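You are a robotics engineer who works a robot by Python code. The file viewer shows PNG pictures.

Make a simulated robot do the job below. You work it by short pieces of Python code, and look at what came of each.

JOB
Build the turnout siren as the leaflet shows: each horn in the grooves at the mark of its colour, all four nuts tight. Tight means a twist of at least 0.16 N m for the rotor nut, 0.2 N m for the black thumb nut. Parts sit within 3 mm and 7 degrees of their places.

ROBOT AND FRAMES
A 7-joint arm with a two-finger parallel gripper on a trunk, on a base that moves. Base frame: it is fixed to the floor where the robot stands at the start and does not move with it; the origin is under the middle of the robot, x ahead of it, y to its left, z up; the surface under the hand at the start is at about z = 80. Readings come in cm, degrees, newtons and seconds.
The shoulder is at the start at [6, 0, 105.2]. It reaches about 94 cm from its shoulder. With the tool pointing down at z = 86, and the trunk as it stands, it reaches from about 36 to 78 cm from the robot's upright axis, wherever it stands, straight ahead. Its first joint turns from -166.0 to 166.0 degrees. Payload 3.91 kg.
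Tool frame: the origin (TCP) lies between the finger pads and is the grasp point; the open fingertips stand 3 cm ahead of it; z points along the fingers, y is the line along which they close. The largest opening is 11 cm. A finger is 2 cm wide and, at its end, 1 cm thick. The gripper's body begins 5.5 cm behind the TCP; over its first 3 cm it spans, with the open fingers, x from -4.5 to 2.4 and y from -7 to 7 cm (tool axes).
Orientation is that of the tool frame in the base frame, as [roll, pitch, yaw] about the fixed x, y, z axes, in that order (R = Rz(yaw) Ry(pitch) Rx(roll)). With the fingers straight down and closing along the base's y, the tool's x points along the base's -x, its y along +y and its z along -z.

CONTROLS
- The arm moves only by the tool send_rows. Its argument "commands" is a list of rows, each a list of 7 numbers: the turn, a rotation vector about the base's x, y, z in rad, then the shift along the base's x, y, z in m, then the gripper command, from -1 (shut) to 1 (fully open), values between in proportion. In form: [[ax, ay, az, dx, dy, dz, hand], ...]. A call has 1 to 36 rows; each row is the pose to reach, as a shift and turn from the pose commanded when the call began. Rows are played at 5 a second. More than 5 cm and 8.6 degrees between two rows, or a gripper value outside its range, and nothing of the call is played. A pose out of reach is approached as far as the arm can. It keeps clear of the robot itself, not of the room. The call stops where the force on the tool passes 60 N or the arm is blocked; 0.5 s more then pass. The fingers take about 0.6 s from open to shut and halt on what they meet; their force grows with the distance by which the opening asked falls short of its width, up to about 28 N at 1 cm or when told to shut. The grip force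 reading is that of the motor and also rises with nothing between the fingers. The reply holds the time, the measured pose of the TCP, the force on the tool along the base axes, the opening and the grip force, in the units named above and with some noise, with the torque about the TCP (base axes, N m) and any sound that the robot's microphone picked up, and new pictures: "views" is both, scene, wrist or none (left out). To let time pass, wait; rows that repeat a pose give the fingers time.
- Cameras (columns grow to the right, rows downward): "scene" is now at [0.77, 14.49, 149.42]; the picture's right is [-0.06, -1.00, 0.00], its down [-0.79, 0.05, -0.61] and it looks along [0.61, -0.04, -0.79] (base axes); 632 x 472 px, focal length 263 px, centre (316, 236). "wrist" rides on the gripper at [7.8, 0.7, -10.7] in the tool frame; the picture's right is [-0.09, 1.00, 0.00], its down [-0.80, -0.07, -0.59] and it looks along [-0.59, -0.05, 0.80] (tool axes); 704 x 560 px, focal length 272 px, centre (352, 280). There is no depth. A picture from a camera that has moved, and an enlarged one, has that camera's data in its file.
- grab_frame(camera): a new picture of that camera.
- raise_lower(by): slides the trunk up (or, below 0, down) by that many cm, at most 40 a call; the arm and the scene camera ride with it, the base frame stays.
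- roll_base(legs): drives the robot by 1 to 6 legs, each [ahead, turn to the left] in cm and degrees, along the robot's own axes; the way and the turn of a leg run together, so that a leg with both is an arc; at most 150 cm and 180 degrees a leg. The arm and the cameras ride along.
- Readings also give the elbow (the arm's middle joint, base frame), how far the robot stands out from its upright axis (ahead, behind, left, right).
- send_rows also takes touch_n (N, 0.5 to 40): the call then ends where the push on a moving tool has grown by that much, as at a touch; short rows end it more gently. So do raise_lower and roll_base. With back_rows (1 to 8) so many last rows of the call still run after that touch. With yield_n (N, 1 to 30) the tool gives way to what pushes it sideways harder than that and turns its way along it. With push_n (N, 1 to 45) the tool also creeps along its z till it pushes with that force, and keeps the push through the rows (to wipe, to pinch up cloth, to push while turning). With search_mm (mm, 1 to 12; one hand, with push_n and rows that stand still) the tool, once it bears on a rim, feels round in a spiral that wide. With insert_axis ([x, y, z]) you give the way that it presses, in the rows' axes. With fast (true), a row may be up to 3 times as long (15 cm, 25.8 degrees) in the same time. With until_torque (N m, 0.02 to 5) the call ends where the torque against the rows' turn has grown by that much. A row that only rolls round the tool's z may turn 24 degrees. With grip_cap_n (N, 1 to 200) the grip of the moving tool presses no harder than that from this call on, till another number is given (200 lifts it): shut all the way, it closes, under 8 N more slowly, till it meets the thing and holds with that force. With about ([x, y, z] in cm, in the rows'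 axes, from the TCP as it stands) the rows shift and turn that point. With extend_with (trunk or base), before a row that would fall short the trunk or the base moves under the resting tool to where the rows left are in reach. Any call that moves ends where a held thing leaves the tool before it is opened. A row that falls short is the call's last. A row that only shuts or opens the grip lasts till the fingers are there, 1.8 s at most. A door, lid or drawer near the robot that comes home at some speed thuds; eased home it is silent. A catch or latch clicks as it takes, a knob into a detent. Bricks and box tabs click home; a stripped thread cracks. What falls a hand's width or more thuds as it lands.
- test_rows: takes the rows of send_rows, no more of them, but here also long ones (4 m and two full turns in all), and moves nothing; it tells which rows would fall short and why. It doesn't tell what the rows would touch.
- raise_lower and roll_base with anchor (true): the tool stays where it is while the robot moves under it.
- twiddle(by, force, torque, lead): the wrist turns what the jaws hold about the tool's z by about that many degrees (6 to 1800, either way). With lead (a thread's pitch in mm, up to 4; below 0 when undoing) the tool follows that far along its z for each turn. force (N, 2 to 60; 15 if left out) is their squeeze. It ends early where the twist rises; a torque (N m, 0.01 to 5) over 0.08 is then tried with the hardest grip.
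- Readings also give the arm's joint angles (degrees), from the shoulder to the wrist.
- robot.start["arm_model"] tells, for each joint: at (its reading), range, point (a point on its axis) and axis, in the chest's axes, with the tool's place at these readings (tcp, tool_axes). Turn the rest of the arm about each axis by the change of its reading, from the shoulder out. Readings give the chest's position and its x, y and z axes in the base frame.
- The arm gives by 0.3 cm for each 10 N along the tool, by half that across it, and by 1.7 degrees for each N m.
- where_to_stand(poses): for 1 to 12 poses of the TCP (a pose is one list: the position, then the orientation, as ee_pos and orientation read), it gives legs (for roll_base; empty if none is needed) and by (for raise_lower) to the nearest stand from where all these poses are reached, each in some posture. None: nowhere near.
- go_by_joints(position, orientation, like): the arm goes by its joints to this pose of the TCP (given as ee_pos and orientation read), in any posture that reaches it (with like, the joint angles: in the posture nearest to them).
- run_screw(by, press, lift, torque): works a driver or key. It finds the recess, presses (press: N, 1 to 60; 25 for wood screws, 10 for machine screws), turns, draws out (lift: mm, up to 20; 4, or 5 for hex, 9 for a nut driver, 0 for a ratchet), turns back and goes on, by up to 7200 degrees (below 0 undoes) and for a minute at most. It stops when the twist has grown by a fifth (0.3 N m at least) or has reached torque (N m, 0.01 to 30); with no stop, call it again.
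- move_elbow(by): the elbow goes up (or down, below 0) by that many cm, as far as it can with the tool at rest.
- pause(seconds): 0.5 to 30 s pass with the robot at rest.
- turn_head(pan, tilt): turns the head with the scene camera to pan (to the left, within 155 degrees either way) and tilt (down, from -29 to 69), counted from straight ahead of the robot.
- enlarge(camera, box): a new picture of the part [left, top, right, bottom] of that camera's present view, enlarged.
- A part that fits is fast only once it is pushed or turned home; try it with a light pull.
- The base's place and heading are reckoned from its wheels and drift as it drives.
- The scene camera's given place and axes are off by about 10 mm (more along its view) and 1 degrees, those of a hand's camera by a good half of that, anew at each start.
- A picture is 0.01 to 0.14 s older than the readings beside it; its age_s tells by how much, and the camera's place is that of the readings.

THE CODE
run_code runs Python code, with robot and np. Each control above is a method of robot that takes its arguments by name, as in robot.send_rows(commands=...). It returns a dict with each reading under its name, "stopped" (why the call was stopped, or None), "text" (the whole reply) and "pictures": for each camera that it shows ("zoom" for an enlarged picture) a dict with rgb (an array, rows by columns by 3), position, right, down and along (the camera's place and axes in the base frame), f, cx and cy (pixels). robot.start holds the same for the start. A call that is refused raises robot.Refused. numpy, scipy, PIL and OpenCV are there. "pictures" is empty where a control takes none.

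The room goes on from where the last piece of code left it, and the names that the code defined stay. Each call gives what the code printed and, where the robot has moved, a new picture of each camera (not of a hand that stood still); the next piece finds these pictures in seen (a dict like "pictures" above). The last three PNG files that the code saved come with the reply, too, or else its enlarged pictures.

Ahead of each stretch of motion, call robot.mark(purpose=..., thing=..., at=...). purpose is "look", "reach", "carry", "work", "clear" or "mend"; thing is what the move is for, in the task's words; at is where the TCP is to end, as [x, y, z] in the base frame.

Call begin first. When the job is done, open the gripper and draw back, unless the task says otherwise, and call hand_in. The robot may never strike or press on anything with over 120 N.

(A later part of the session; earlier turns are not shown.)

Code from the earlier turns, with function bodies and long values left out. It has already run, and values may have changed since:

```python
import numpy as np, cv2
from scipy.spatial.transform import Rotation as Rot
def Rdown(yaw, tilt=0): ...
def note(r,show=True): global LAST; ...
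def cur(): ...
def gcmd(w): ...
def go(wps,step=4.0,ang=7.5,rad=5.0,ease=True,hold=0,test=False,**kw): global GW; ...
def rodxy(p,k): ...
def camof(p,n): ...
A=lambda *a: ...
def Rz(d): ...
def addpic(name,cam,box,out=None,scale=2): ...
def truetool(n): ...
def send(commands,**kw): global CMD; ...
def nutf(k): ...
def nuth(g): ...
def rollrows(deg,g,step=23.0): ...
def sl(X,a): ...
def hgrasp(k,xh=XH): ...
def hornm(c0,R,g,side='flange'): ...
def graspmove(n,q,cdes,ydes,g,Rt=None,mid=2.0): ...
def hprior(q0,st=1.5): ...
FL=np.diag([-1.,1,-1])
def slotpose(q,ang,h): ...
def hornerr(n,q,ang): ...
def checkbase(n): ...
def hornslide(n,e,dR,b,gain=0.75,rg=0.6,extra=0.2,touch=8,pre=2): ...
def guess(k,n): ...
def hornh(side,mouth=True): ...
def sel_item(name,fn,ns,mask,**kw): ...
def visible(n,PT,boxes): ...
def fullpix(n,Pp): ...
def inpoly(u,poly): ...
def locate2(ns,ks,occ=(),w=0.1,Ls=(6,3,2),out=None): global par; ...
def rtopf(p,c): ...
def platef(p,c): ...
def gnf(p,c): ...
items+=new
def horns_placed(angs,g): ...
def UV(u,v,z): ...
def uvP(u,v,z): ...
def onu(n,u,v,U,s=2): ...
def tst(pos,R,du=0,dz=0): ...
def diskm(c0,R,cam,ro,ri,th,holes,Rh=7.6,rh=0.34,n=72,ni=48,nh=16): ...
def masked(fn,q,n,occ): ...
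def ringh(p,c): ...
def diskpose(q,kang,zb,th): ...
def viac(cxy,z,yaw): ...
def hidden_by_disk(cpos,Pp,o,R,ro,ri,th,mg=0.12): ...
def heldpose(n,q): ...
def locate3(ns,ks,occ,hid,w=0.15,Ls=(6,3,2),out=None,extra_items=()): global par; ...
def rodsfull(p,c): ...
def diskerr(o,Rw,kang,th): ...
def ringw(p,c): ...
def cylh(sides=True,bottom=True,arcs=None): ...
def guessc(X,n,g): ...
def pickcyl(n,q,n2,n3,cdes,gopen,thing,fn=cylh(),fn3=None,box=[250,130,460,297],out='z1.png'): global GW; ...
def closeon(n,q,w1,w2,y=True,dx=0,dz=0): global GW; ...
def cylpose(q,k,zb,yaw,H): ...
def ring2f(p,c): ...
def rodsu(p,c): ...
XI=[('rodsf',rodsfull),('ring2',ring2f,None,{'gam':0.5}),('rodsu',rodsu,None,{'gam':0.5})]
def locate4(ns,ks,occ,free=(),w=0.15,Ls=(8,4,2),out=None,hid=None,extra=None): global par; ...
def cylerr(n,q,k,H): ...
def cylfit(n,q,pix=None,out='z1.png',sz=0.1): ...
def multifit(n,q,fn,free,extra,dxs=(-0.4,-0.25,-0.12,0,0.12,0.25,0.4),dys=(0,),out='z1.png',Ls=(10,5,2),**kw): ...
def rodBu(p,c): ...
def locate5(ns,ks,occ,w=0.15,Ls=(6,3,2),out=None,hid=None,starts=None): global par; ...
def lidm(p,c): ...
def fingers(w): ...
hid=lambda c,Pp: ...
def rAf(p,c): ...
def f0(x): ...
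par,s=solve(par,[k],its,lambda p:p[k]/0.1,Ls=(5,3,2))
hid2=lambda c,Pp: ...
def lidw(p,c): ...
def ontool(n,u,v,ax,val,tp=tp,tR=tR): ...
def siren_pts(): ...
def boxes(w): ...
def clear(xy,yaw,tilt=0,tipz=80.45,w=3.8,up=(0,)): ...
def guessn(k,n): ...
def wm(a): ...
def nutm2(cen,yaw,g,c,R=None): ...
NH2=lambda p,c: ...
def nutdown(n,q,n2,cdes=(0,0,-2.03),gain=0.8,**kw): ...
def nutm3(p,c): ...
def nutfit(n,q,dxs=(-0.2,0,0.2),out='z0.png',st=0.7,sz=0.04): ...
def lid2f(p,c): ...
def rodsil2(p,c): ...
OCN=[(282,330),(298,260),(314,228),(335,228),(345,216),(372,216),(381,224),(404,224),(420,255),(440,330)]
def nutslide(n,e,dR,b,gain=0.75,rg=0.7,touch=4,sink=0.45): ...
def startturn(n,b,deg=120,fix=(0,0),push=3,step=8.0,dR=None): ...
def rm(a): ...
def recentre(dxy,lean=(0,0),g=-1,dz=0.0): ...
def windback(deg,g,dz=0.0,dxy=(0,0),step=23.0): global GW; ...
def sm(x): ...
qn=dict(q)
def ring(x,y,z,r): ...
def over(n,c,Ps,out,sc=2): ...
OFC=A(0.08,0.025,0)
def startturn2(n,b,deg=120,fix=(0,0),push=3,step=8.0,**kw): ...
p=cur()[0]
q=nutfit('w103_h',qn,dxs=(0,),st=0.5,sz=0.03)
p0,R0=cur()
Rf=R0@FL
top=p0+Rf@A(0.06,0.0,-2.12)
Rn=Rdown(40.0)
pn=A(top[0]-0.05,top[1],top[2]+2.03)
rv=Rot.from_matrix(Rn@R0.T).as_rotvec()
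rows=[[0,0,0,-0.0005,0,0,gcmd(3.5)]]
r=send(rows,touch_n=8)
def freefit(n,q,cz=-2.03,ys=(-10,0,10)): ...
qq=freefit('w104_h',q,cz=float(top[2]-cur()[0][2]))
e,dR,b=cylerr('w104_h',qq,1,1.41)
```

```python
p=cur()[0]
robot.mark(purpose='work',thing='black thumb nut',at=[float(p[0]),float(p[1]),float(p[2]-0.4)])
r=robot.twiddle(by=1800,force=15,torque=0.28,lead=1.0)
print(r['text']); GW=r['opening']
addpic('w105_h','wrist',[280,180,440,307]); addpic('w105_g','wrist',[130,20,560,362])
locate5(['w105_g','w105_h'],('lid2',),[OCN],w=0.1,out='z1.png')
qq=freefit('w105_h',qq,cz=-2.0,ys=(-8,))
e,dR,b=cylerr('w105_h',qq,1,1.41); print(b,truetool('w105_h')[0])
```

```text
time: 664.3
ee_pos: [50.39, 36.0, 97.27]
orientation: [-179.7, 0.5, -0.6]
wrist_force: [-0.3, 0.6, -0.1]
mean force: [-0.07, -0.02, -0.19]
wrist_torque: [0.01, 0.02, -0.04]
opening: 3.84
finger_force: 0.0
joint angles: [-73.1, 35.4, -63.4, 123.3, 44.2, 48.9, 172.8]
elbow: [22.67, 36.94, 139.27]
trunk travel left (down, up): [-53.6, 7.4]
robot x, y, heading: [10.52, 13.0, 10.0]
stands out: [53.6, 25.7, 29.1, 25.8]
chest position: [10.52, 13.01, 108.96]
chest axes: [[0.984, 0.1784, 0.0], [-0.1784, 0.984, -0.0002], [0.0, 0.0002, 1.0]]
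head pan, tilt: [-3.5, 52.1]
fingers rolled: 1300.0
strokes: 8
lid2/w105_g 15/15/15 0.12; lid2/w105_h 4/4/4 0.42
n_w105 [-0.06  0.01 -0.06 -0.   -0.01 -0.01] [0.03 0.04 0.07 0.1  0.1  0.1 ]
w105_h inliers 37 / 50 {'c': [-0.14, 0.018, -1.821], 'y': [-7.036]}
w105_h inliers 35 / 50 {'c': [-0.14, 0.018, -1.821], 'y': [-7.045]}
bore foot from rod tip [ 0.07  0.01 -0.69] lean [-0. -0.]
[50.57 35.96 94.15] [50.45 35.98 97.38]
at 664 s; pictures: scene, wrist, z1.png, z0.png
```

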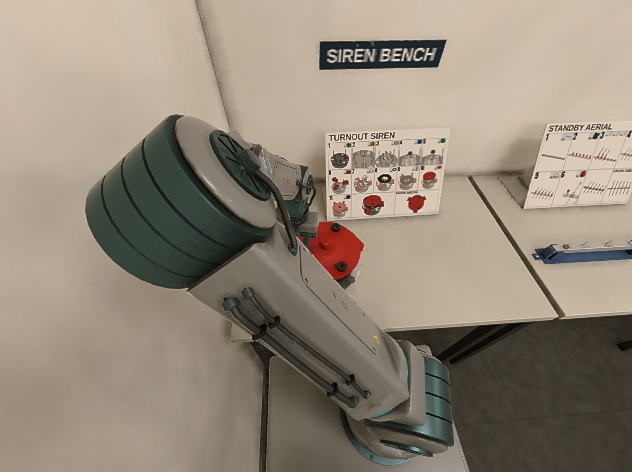

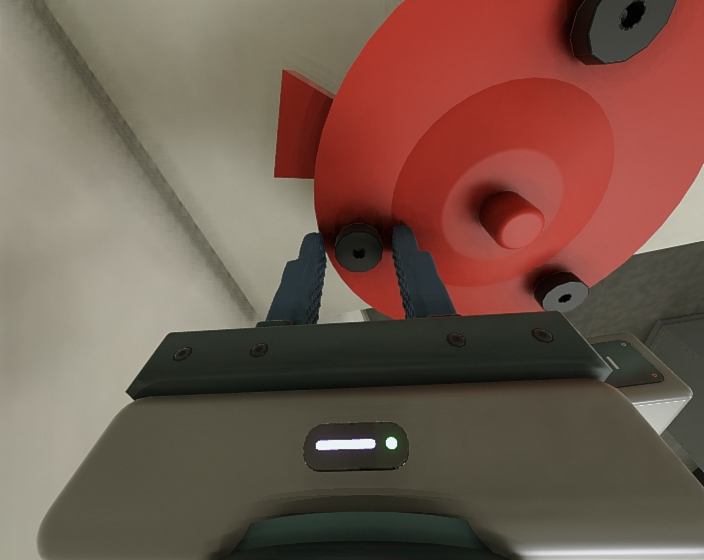

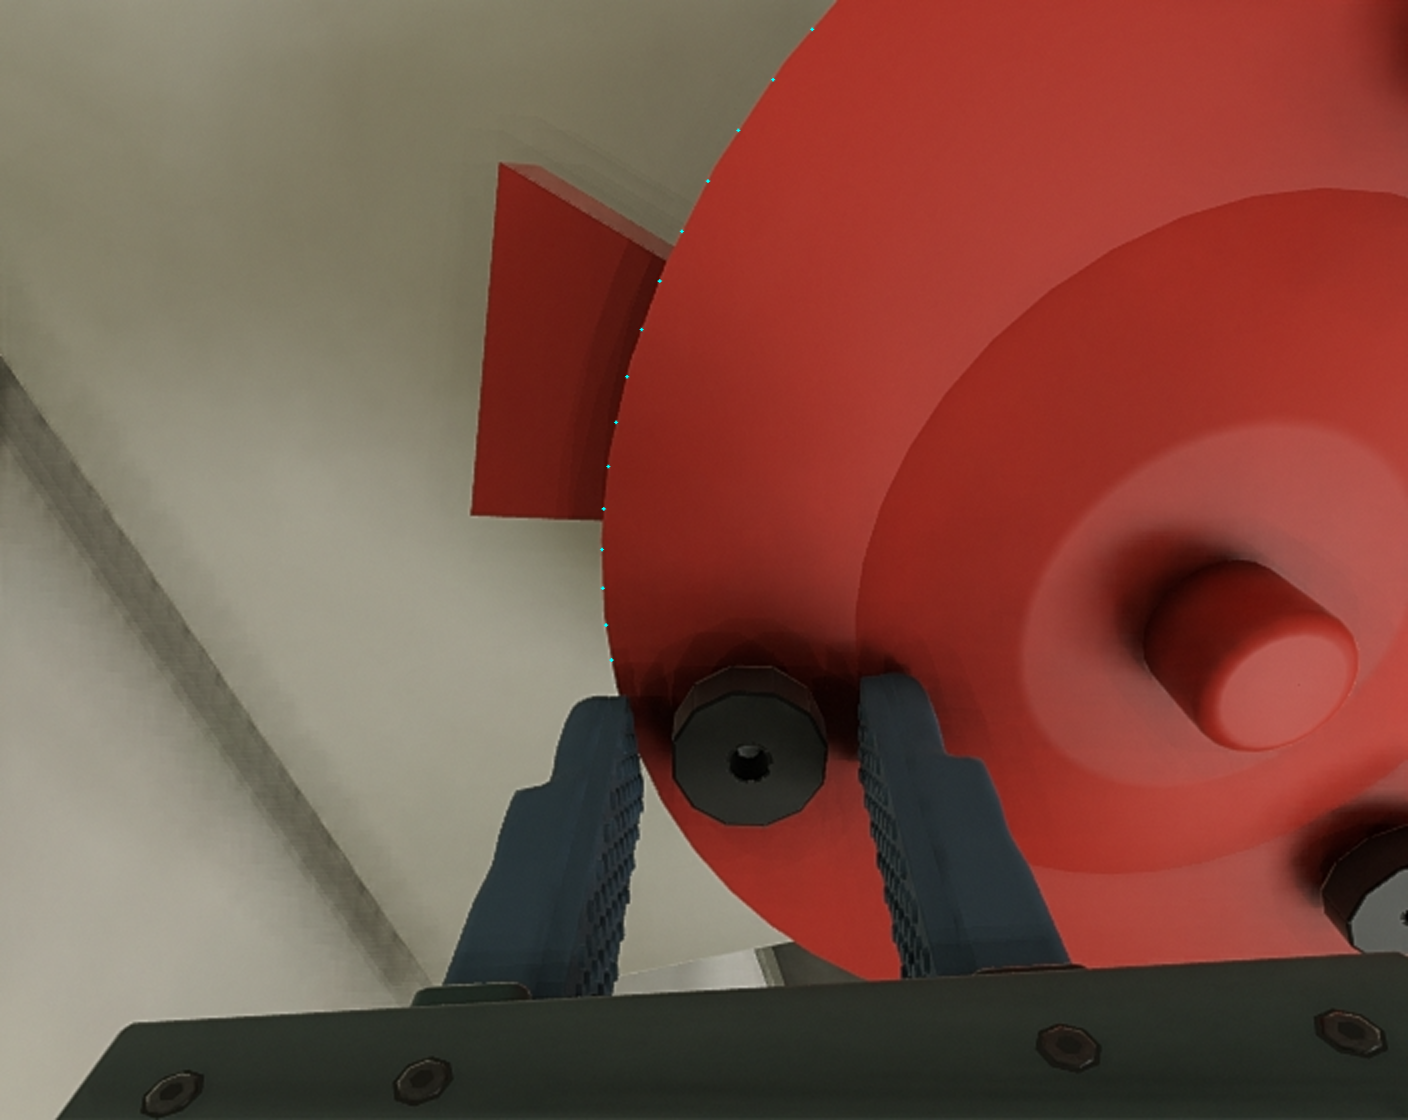

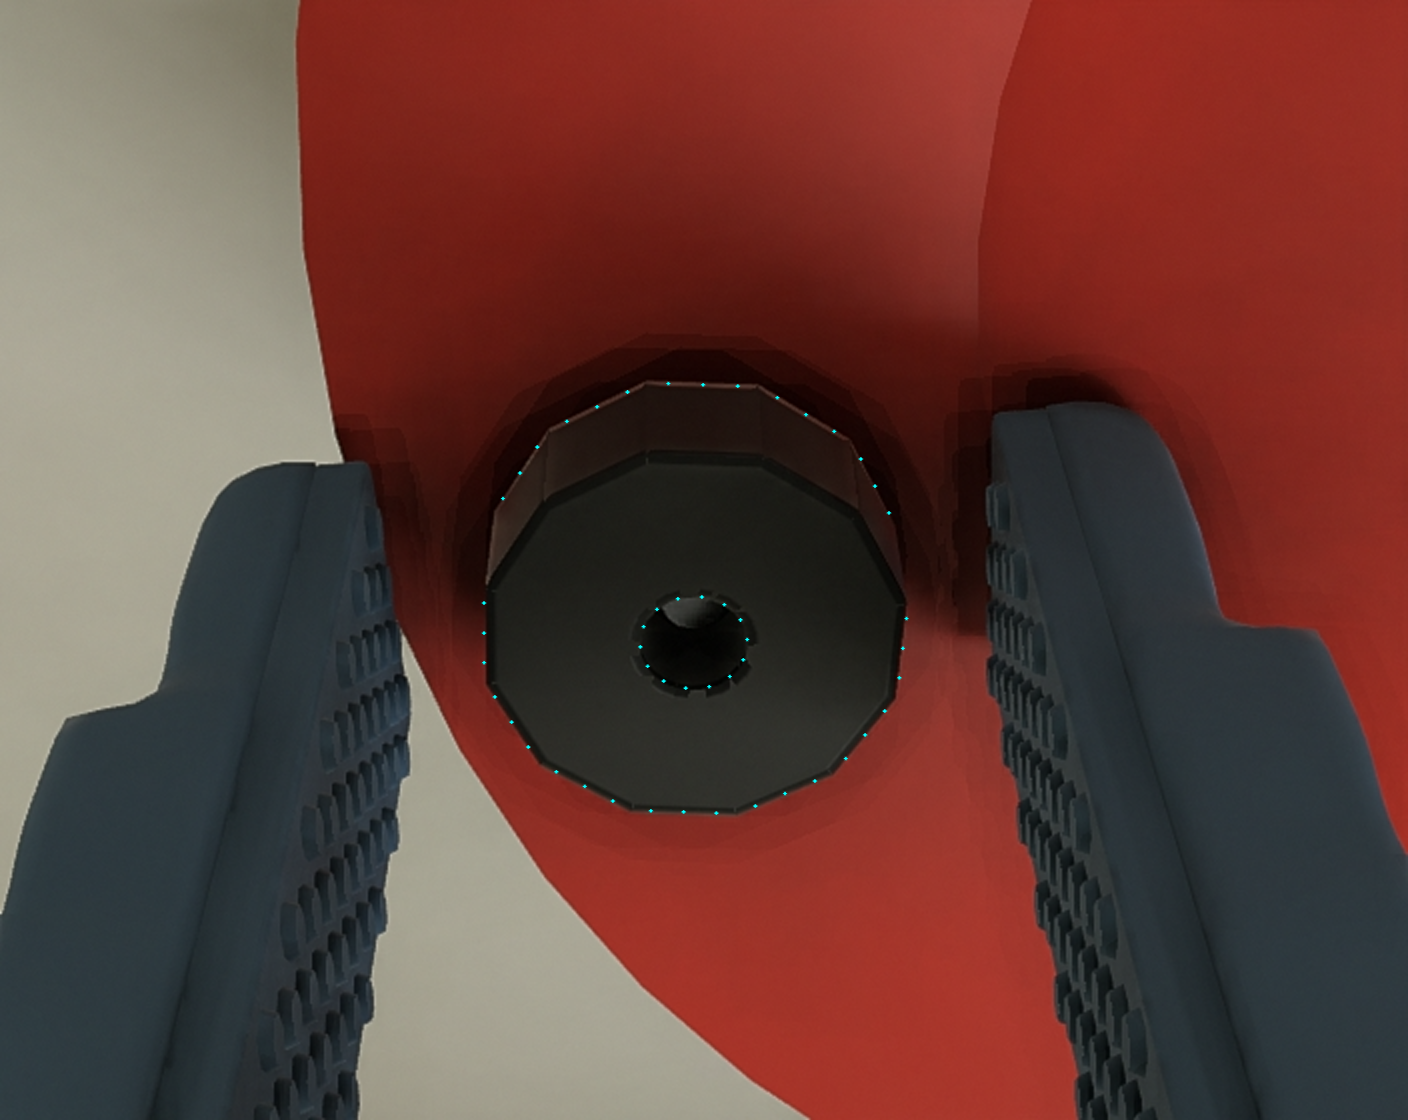

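```python
windback(240,3.4,dz=0.18)
r=robot.twiddle(by=900,force=15,torque=0.28,lead=1.0)
print(r['text']); GW=r['opening']
addpic('w106_h','wrist',[280,180,440,307]); addpic('w106_g','wrist',[130,20,560,362])
locate5(['w106_g','w106_h'],('lid2',),[OCN],w=0.1,out='z1.png')
qq=freefit('w106_h',qq,cz=-2.05,ys=(-8,))
e,dR,b=cylerr('w106_h',qq,1,1.41); print(b,truetool('w106_h')[0])
```

```text
t 667.3 stopped: None pos [50.29, 35.67, 97.42] ori [-179.7, 0.7, -120.2] F [0.1, 0.4, 0.0] T [-0.02, -0.02, 0.0] open 3.34 ff 0.2
   > joints allow a turn about the tool's z of: [260.0, -200.0]
[-28.5, 19.2, -7.1, 124.1, 3.9, 36.2, -30.8]
time: 698.2
ee_pos: [50.57, 35.97, 97.58]
orientation: [-179.9, 0.3, -149.7]
wrist_force: [0.0, -0.2, -0.4]
mean force: [-0.04, 0.15, -0.2]
wrist_torque: [0.03, -0.02, 0.02]
opening: 4.11
finger_force: 0.0
joint angles: [-30.6, 19.5, -9.3, 123.7, 4.8, 36.7, -1.9]
elbow: [29.27, 24.18, 143.66]
trunk travel left (down, up): [-53.6, 7.4]
robot x, y, heading: [10.52, 13.0, 10.0]
stands out: [48.8, 25.7, 25.8, 25.8]
chest position: [10.52, 13.01, 109.0]
chest axes: [[0.9839, 0.1785, 0.0], [-0.1785, 0.9839, -0.0001], [0.0, 0.0001, 1.0]]
head pan, tilt: [-3.5, 52.1]
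fingers rolled: 267.0
strokes: 5
stopped: the twist at the wrist rose to the torque asked for
lid2/w106_g 21/22/26 0.13; lid2/w106_h 4/4/4 0.32
n_w106 [ 0.06 -0.05  0.06  0.03  0.03  0.02] [0.03 0.03 0.02 0.09 0.09 0.1 ]
w106_h inliers 42 / 50 {'c': [0.01, -0.025, -2.139], 'y': [-7.875]}
w106_h inliers 41 / 50 {'c': [0.009, -0.025, -2.137], 'y': [-7.987]}
bore foot from rod tip [ 0.03  0.03 -0.86] lean [ 0. -0.]
[50.53 35.98 93.98] [50.5  36.   97.53]
at 698 s; pictures: scene, wrist, z1.png, z0.png
```

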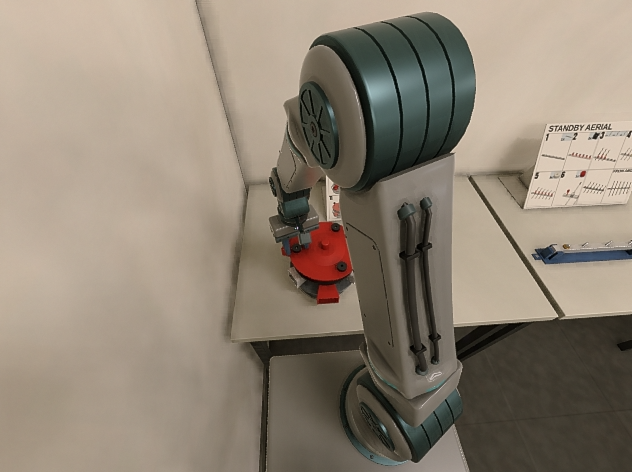

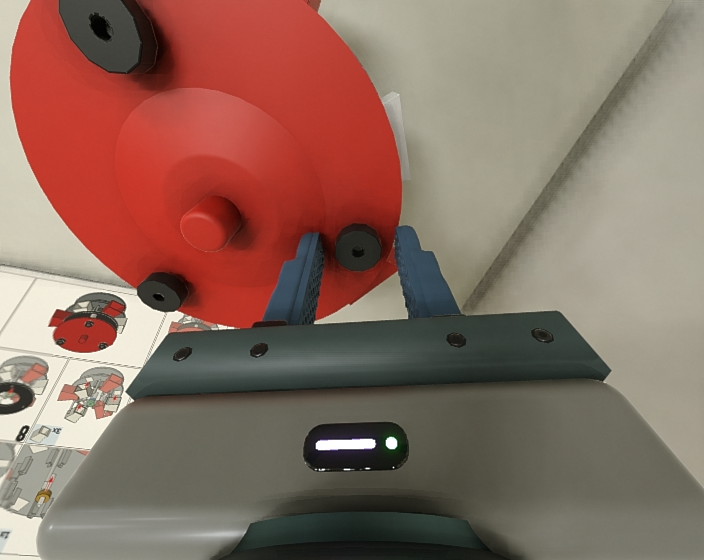

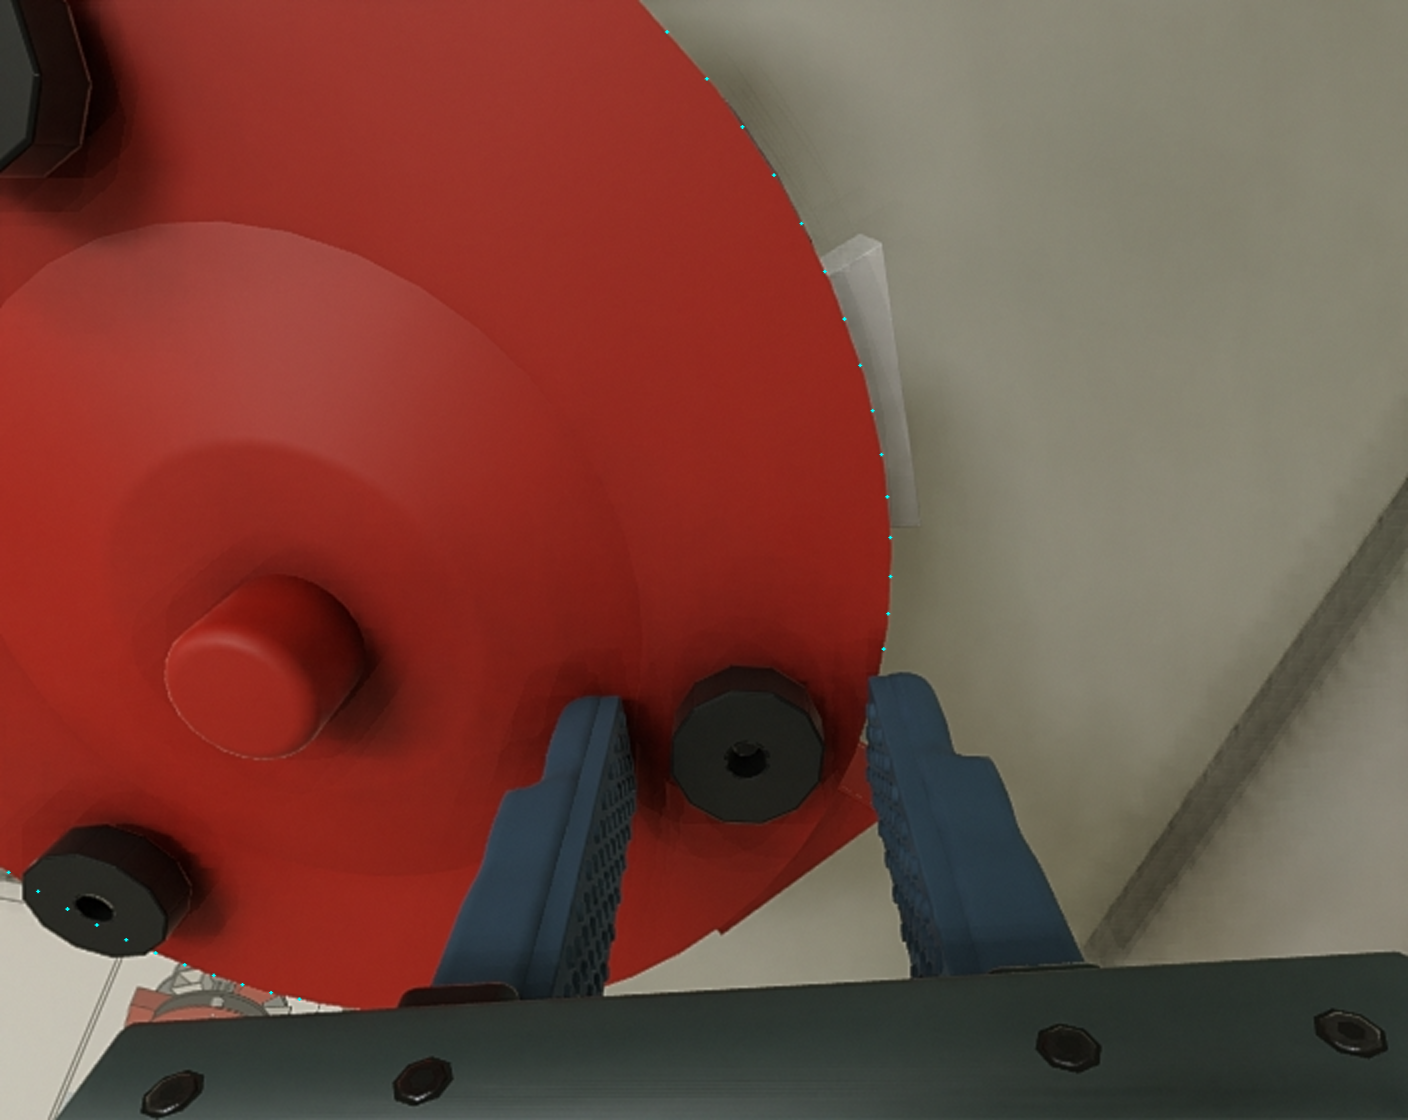

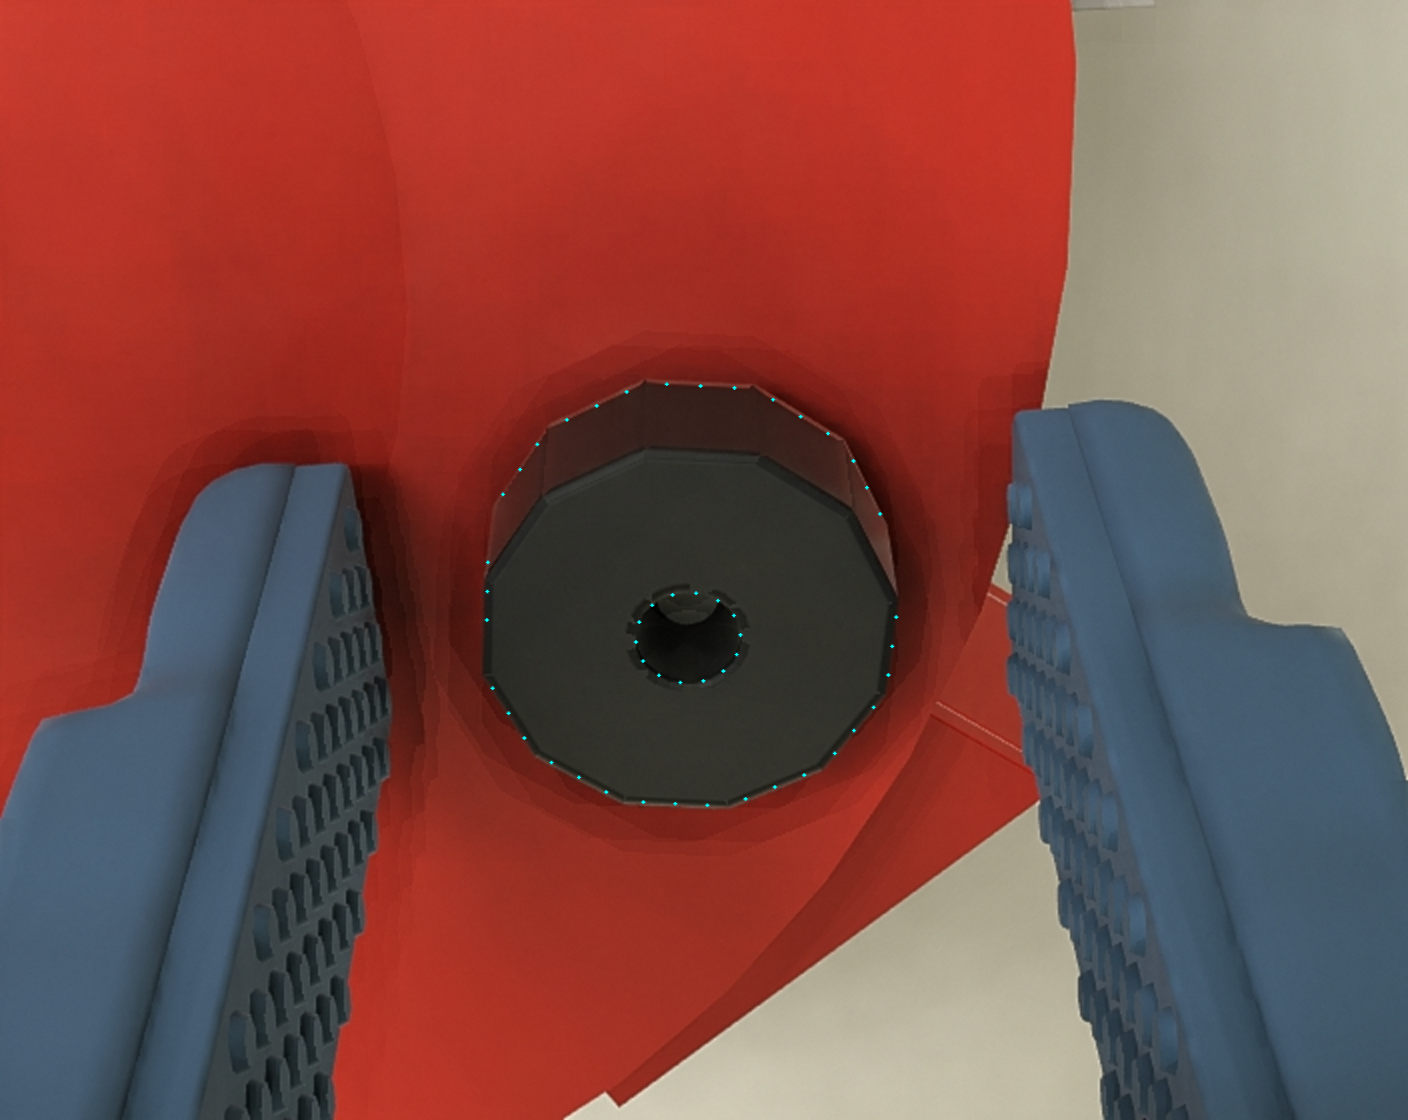

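```python
p0,R0=cur(); pe=A(47,10,110); Re=Rdown(50)
robot.mark(purpose='clear',thing='turnout siren',at=[float(x) for x in pe])
r=go([(p0+[0,0,3.0],R0,4.3,1.0),(p0+[-0.3,-1.5,9.5],R0,8.0,5.0),(pe,Re,11.0)],step=4.0,rad=4.0)
print(r['text'])
addpic('s107_a','scene',[265,205,385,315],out='z1.png')
addpic('w107_a','wrist',[120,90,520,330],out='z2.png')
```

```text
t 700.8 stopped: None pos [46.91, 10.0, 109.83] ori [179.9, 0.2, -130.3] F [-0.9, -0.6, 0.8] T [0.03, 0.03, 0.0] open 10.93 ff 0.1
   > joints allow a turn about the tool's z of: [230.0, -120.0]
   at [ 47.08  10.08 109.86] err [ 0.08  0.08 -0.14] rot err [ 0.24 -0.01 -0.19] j [-11.5, -6.6, -27.4, 130.7, -3.5, 55.2, -53.2] rows 11
time: 700.8
ee_pos: [46.91, 10.0, 109.83]
orientation: [179.9, 0.2, -130.3]
wrist_force: [-0.9, -0.6, 0.8]
wrist_torque: [0.03, 0.03, 0.0]
opening: 10.93
finger_force: 0.1
joint angles: [-11.5, -6.6, -27.4, 130.7, -3.5, 55.2, -53.2]
elbow: [16.04, 11.98, 147.05]
joints allow a turn about the tool's z of: [230.0, -120.0]
trunk travel left (down, up): [-53.6, 7.4]
robot x, y, heading: [10.52, 13.0, 10.0]
stands out: [40.7, 25.7, 25.8, 25.8]
chest position: [10.52, 12.99, 109.0]
chest axes: [[0.984, 0.1784, 0.0], [-0.1784, 0.984, 0.0], [0.0, 0.0, 1.0]]
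head pan, tilt: [-3.5, 52.1]
at 701 s; pictures: scene, wrist, z1.png, z2.png
```

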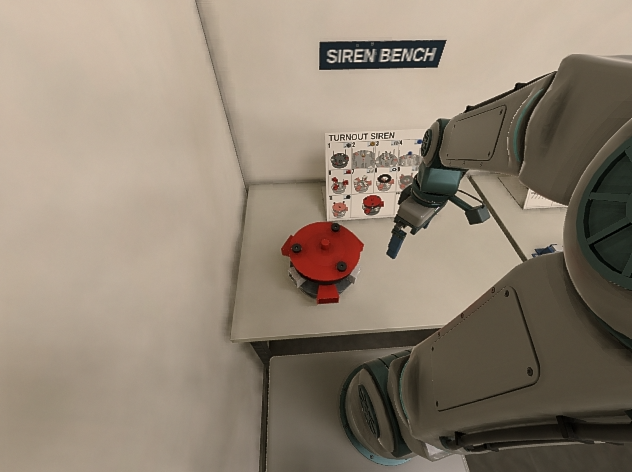

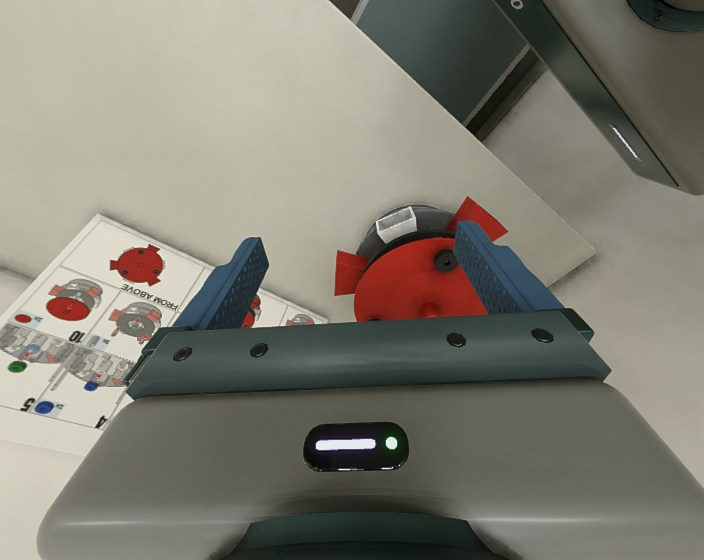

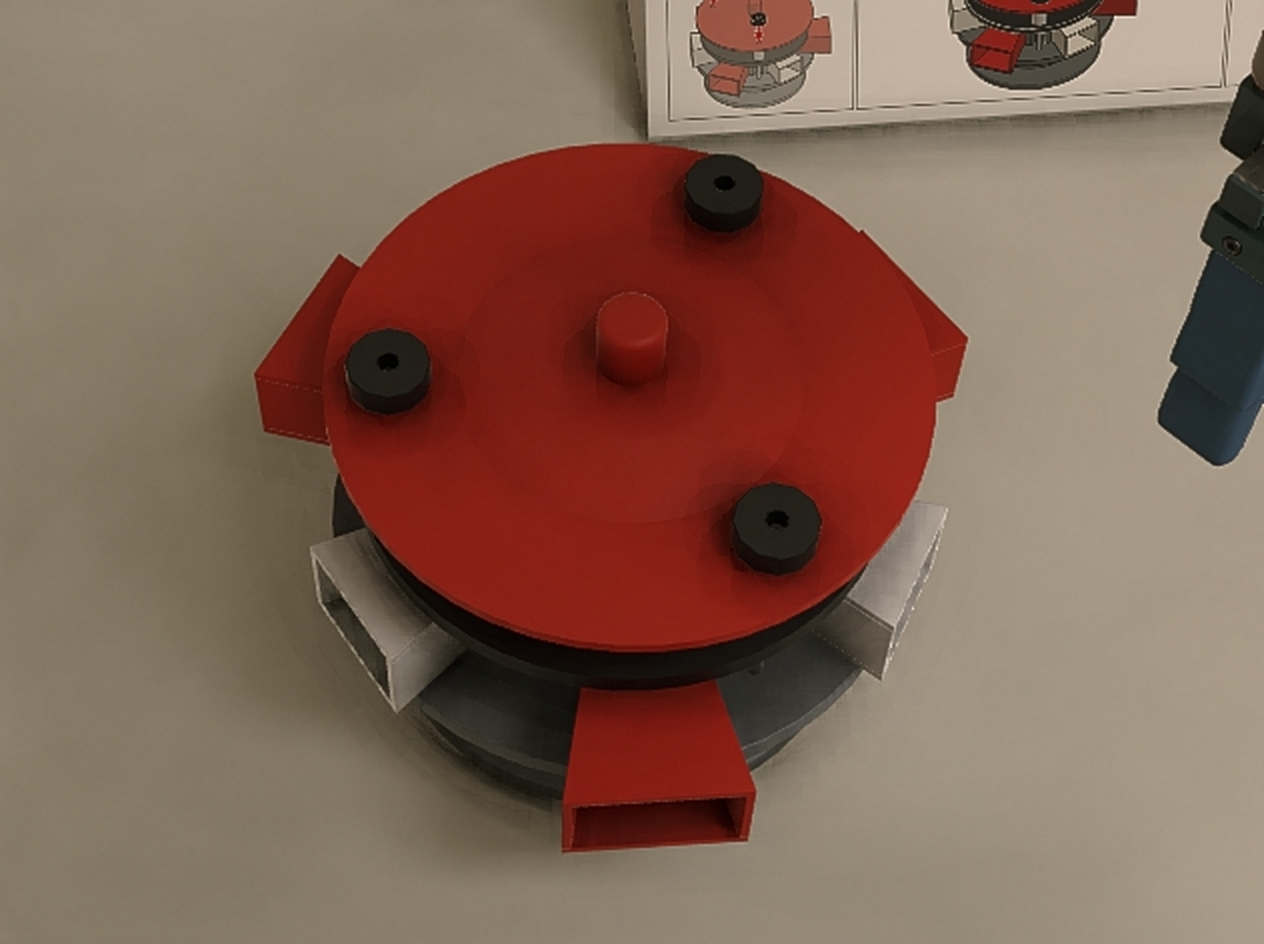

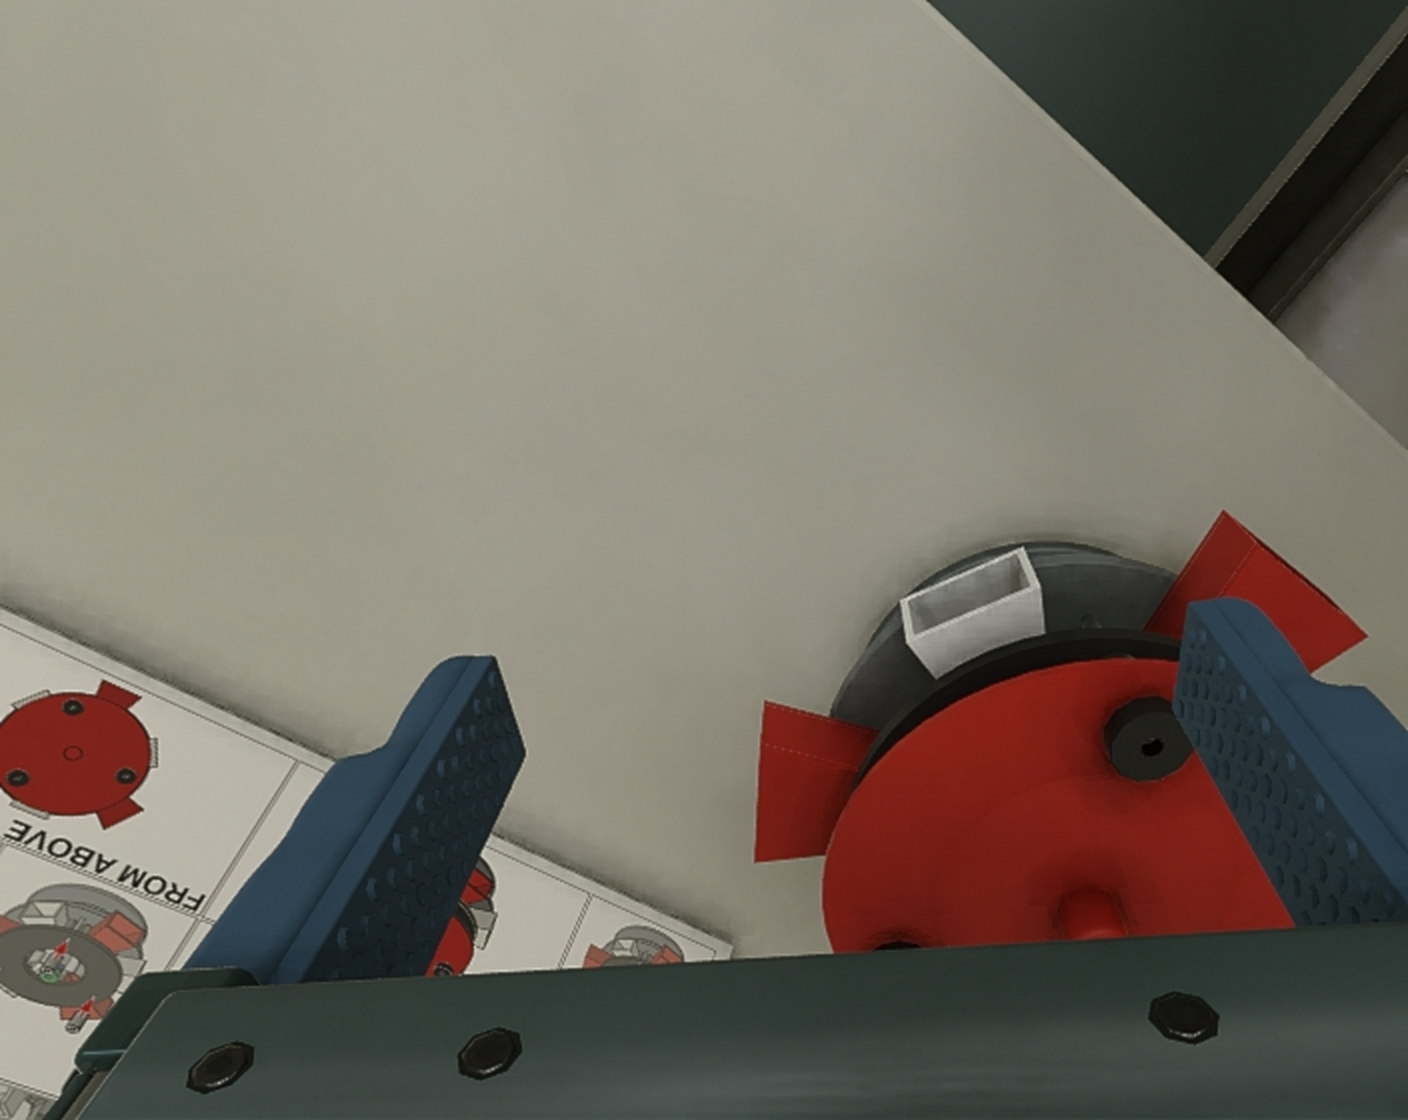

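```python
c=camof(par,'s107_a')
Ps=[(ring(*rodxy(par,k),95.44,1.31),(0,255,255)) for k in range(3)]+[(ring(*rodxy(par,k),95.44,0.334),(255,255,0)) for k in range(3)]
for it in list(items)+list(XI):
    if it[0] in ('lid2',) or it[0].startswith('wm'):
        try: Ps.append((it[1](par,c)[0],(0,255,0)))
        except Exception as ex: print(it[0],ex)
for a in (0,120,240):
    try: Ps.append((wm(a)[1](par,c)[0],(0,120,255)))
    except Exception as ex: print(a,ex)
over('s107_a',c,Ps,'z1.png')
print([it[0] for it in list(items)+list(XI)])
```

```text
0 'function' object is not subscriptable
120 'function' object is not subscriptable
240 'function' object is not subscriptable
['marks', 'rods', 'R1', 'R2', 'R3', 'W1', 'W2', 'W3', 'lidh', 'lid', 'gold', 'blk1', 'blk2', 'blk3', 'green', 'rotor', 'blue', 'sp1', 'sp2', 'sp3', 'ring', 'rtop', 'plate', 'gn', 'reds', 'rodsf', 'ring2', 'rodsu', 'rodBu', 'whites', 'wm240', 'lid2', 'rods2']
at 701 s; pictures: z1.png
```

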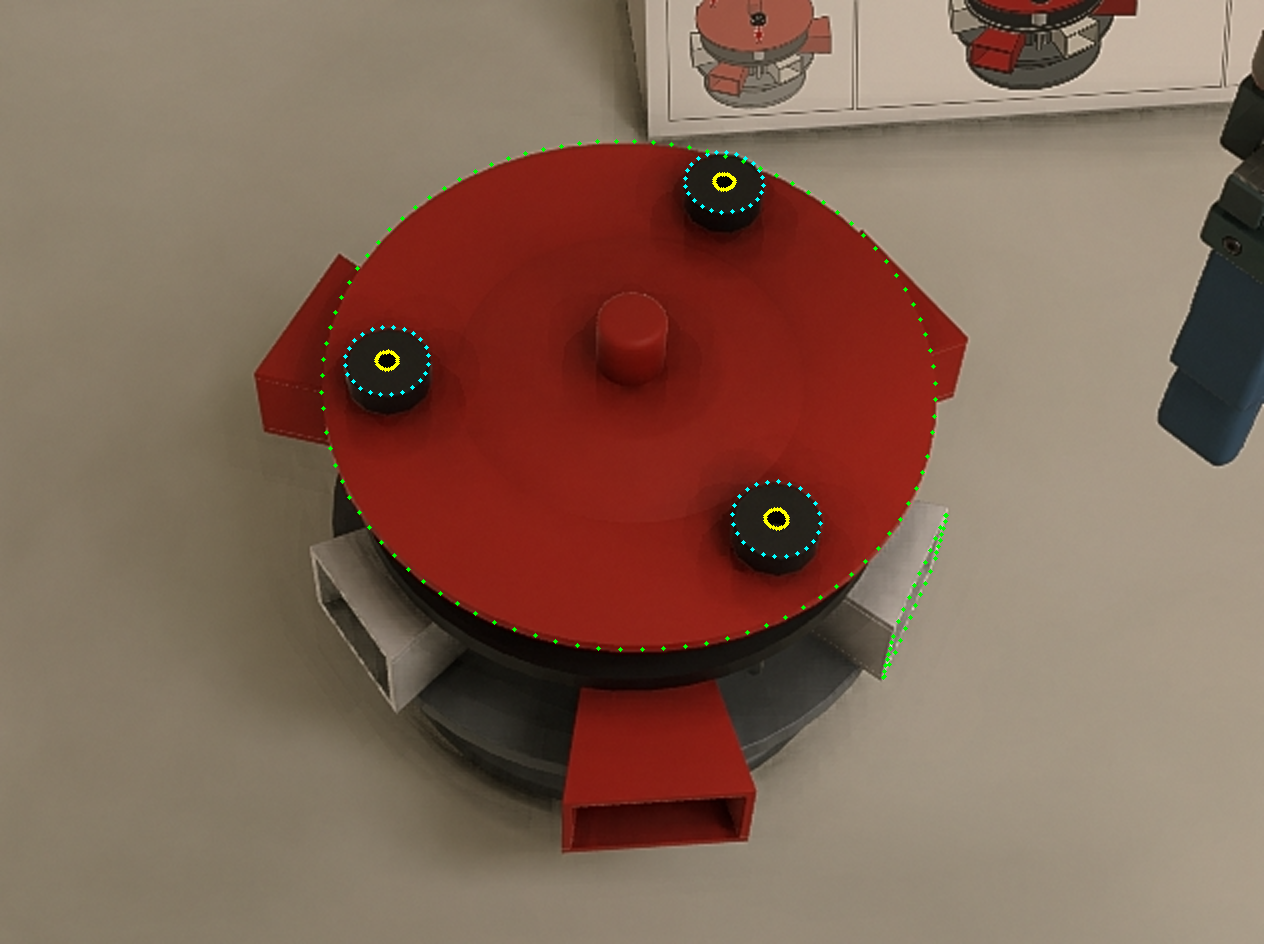

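Request:
hand_in()

```text
Handed in.
```

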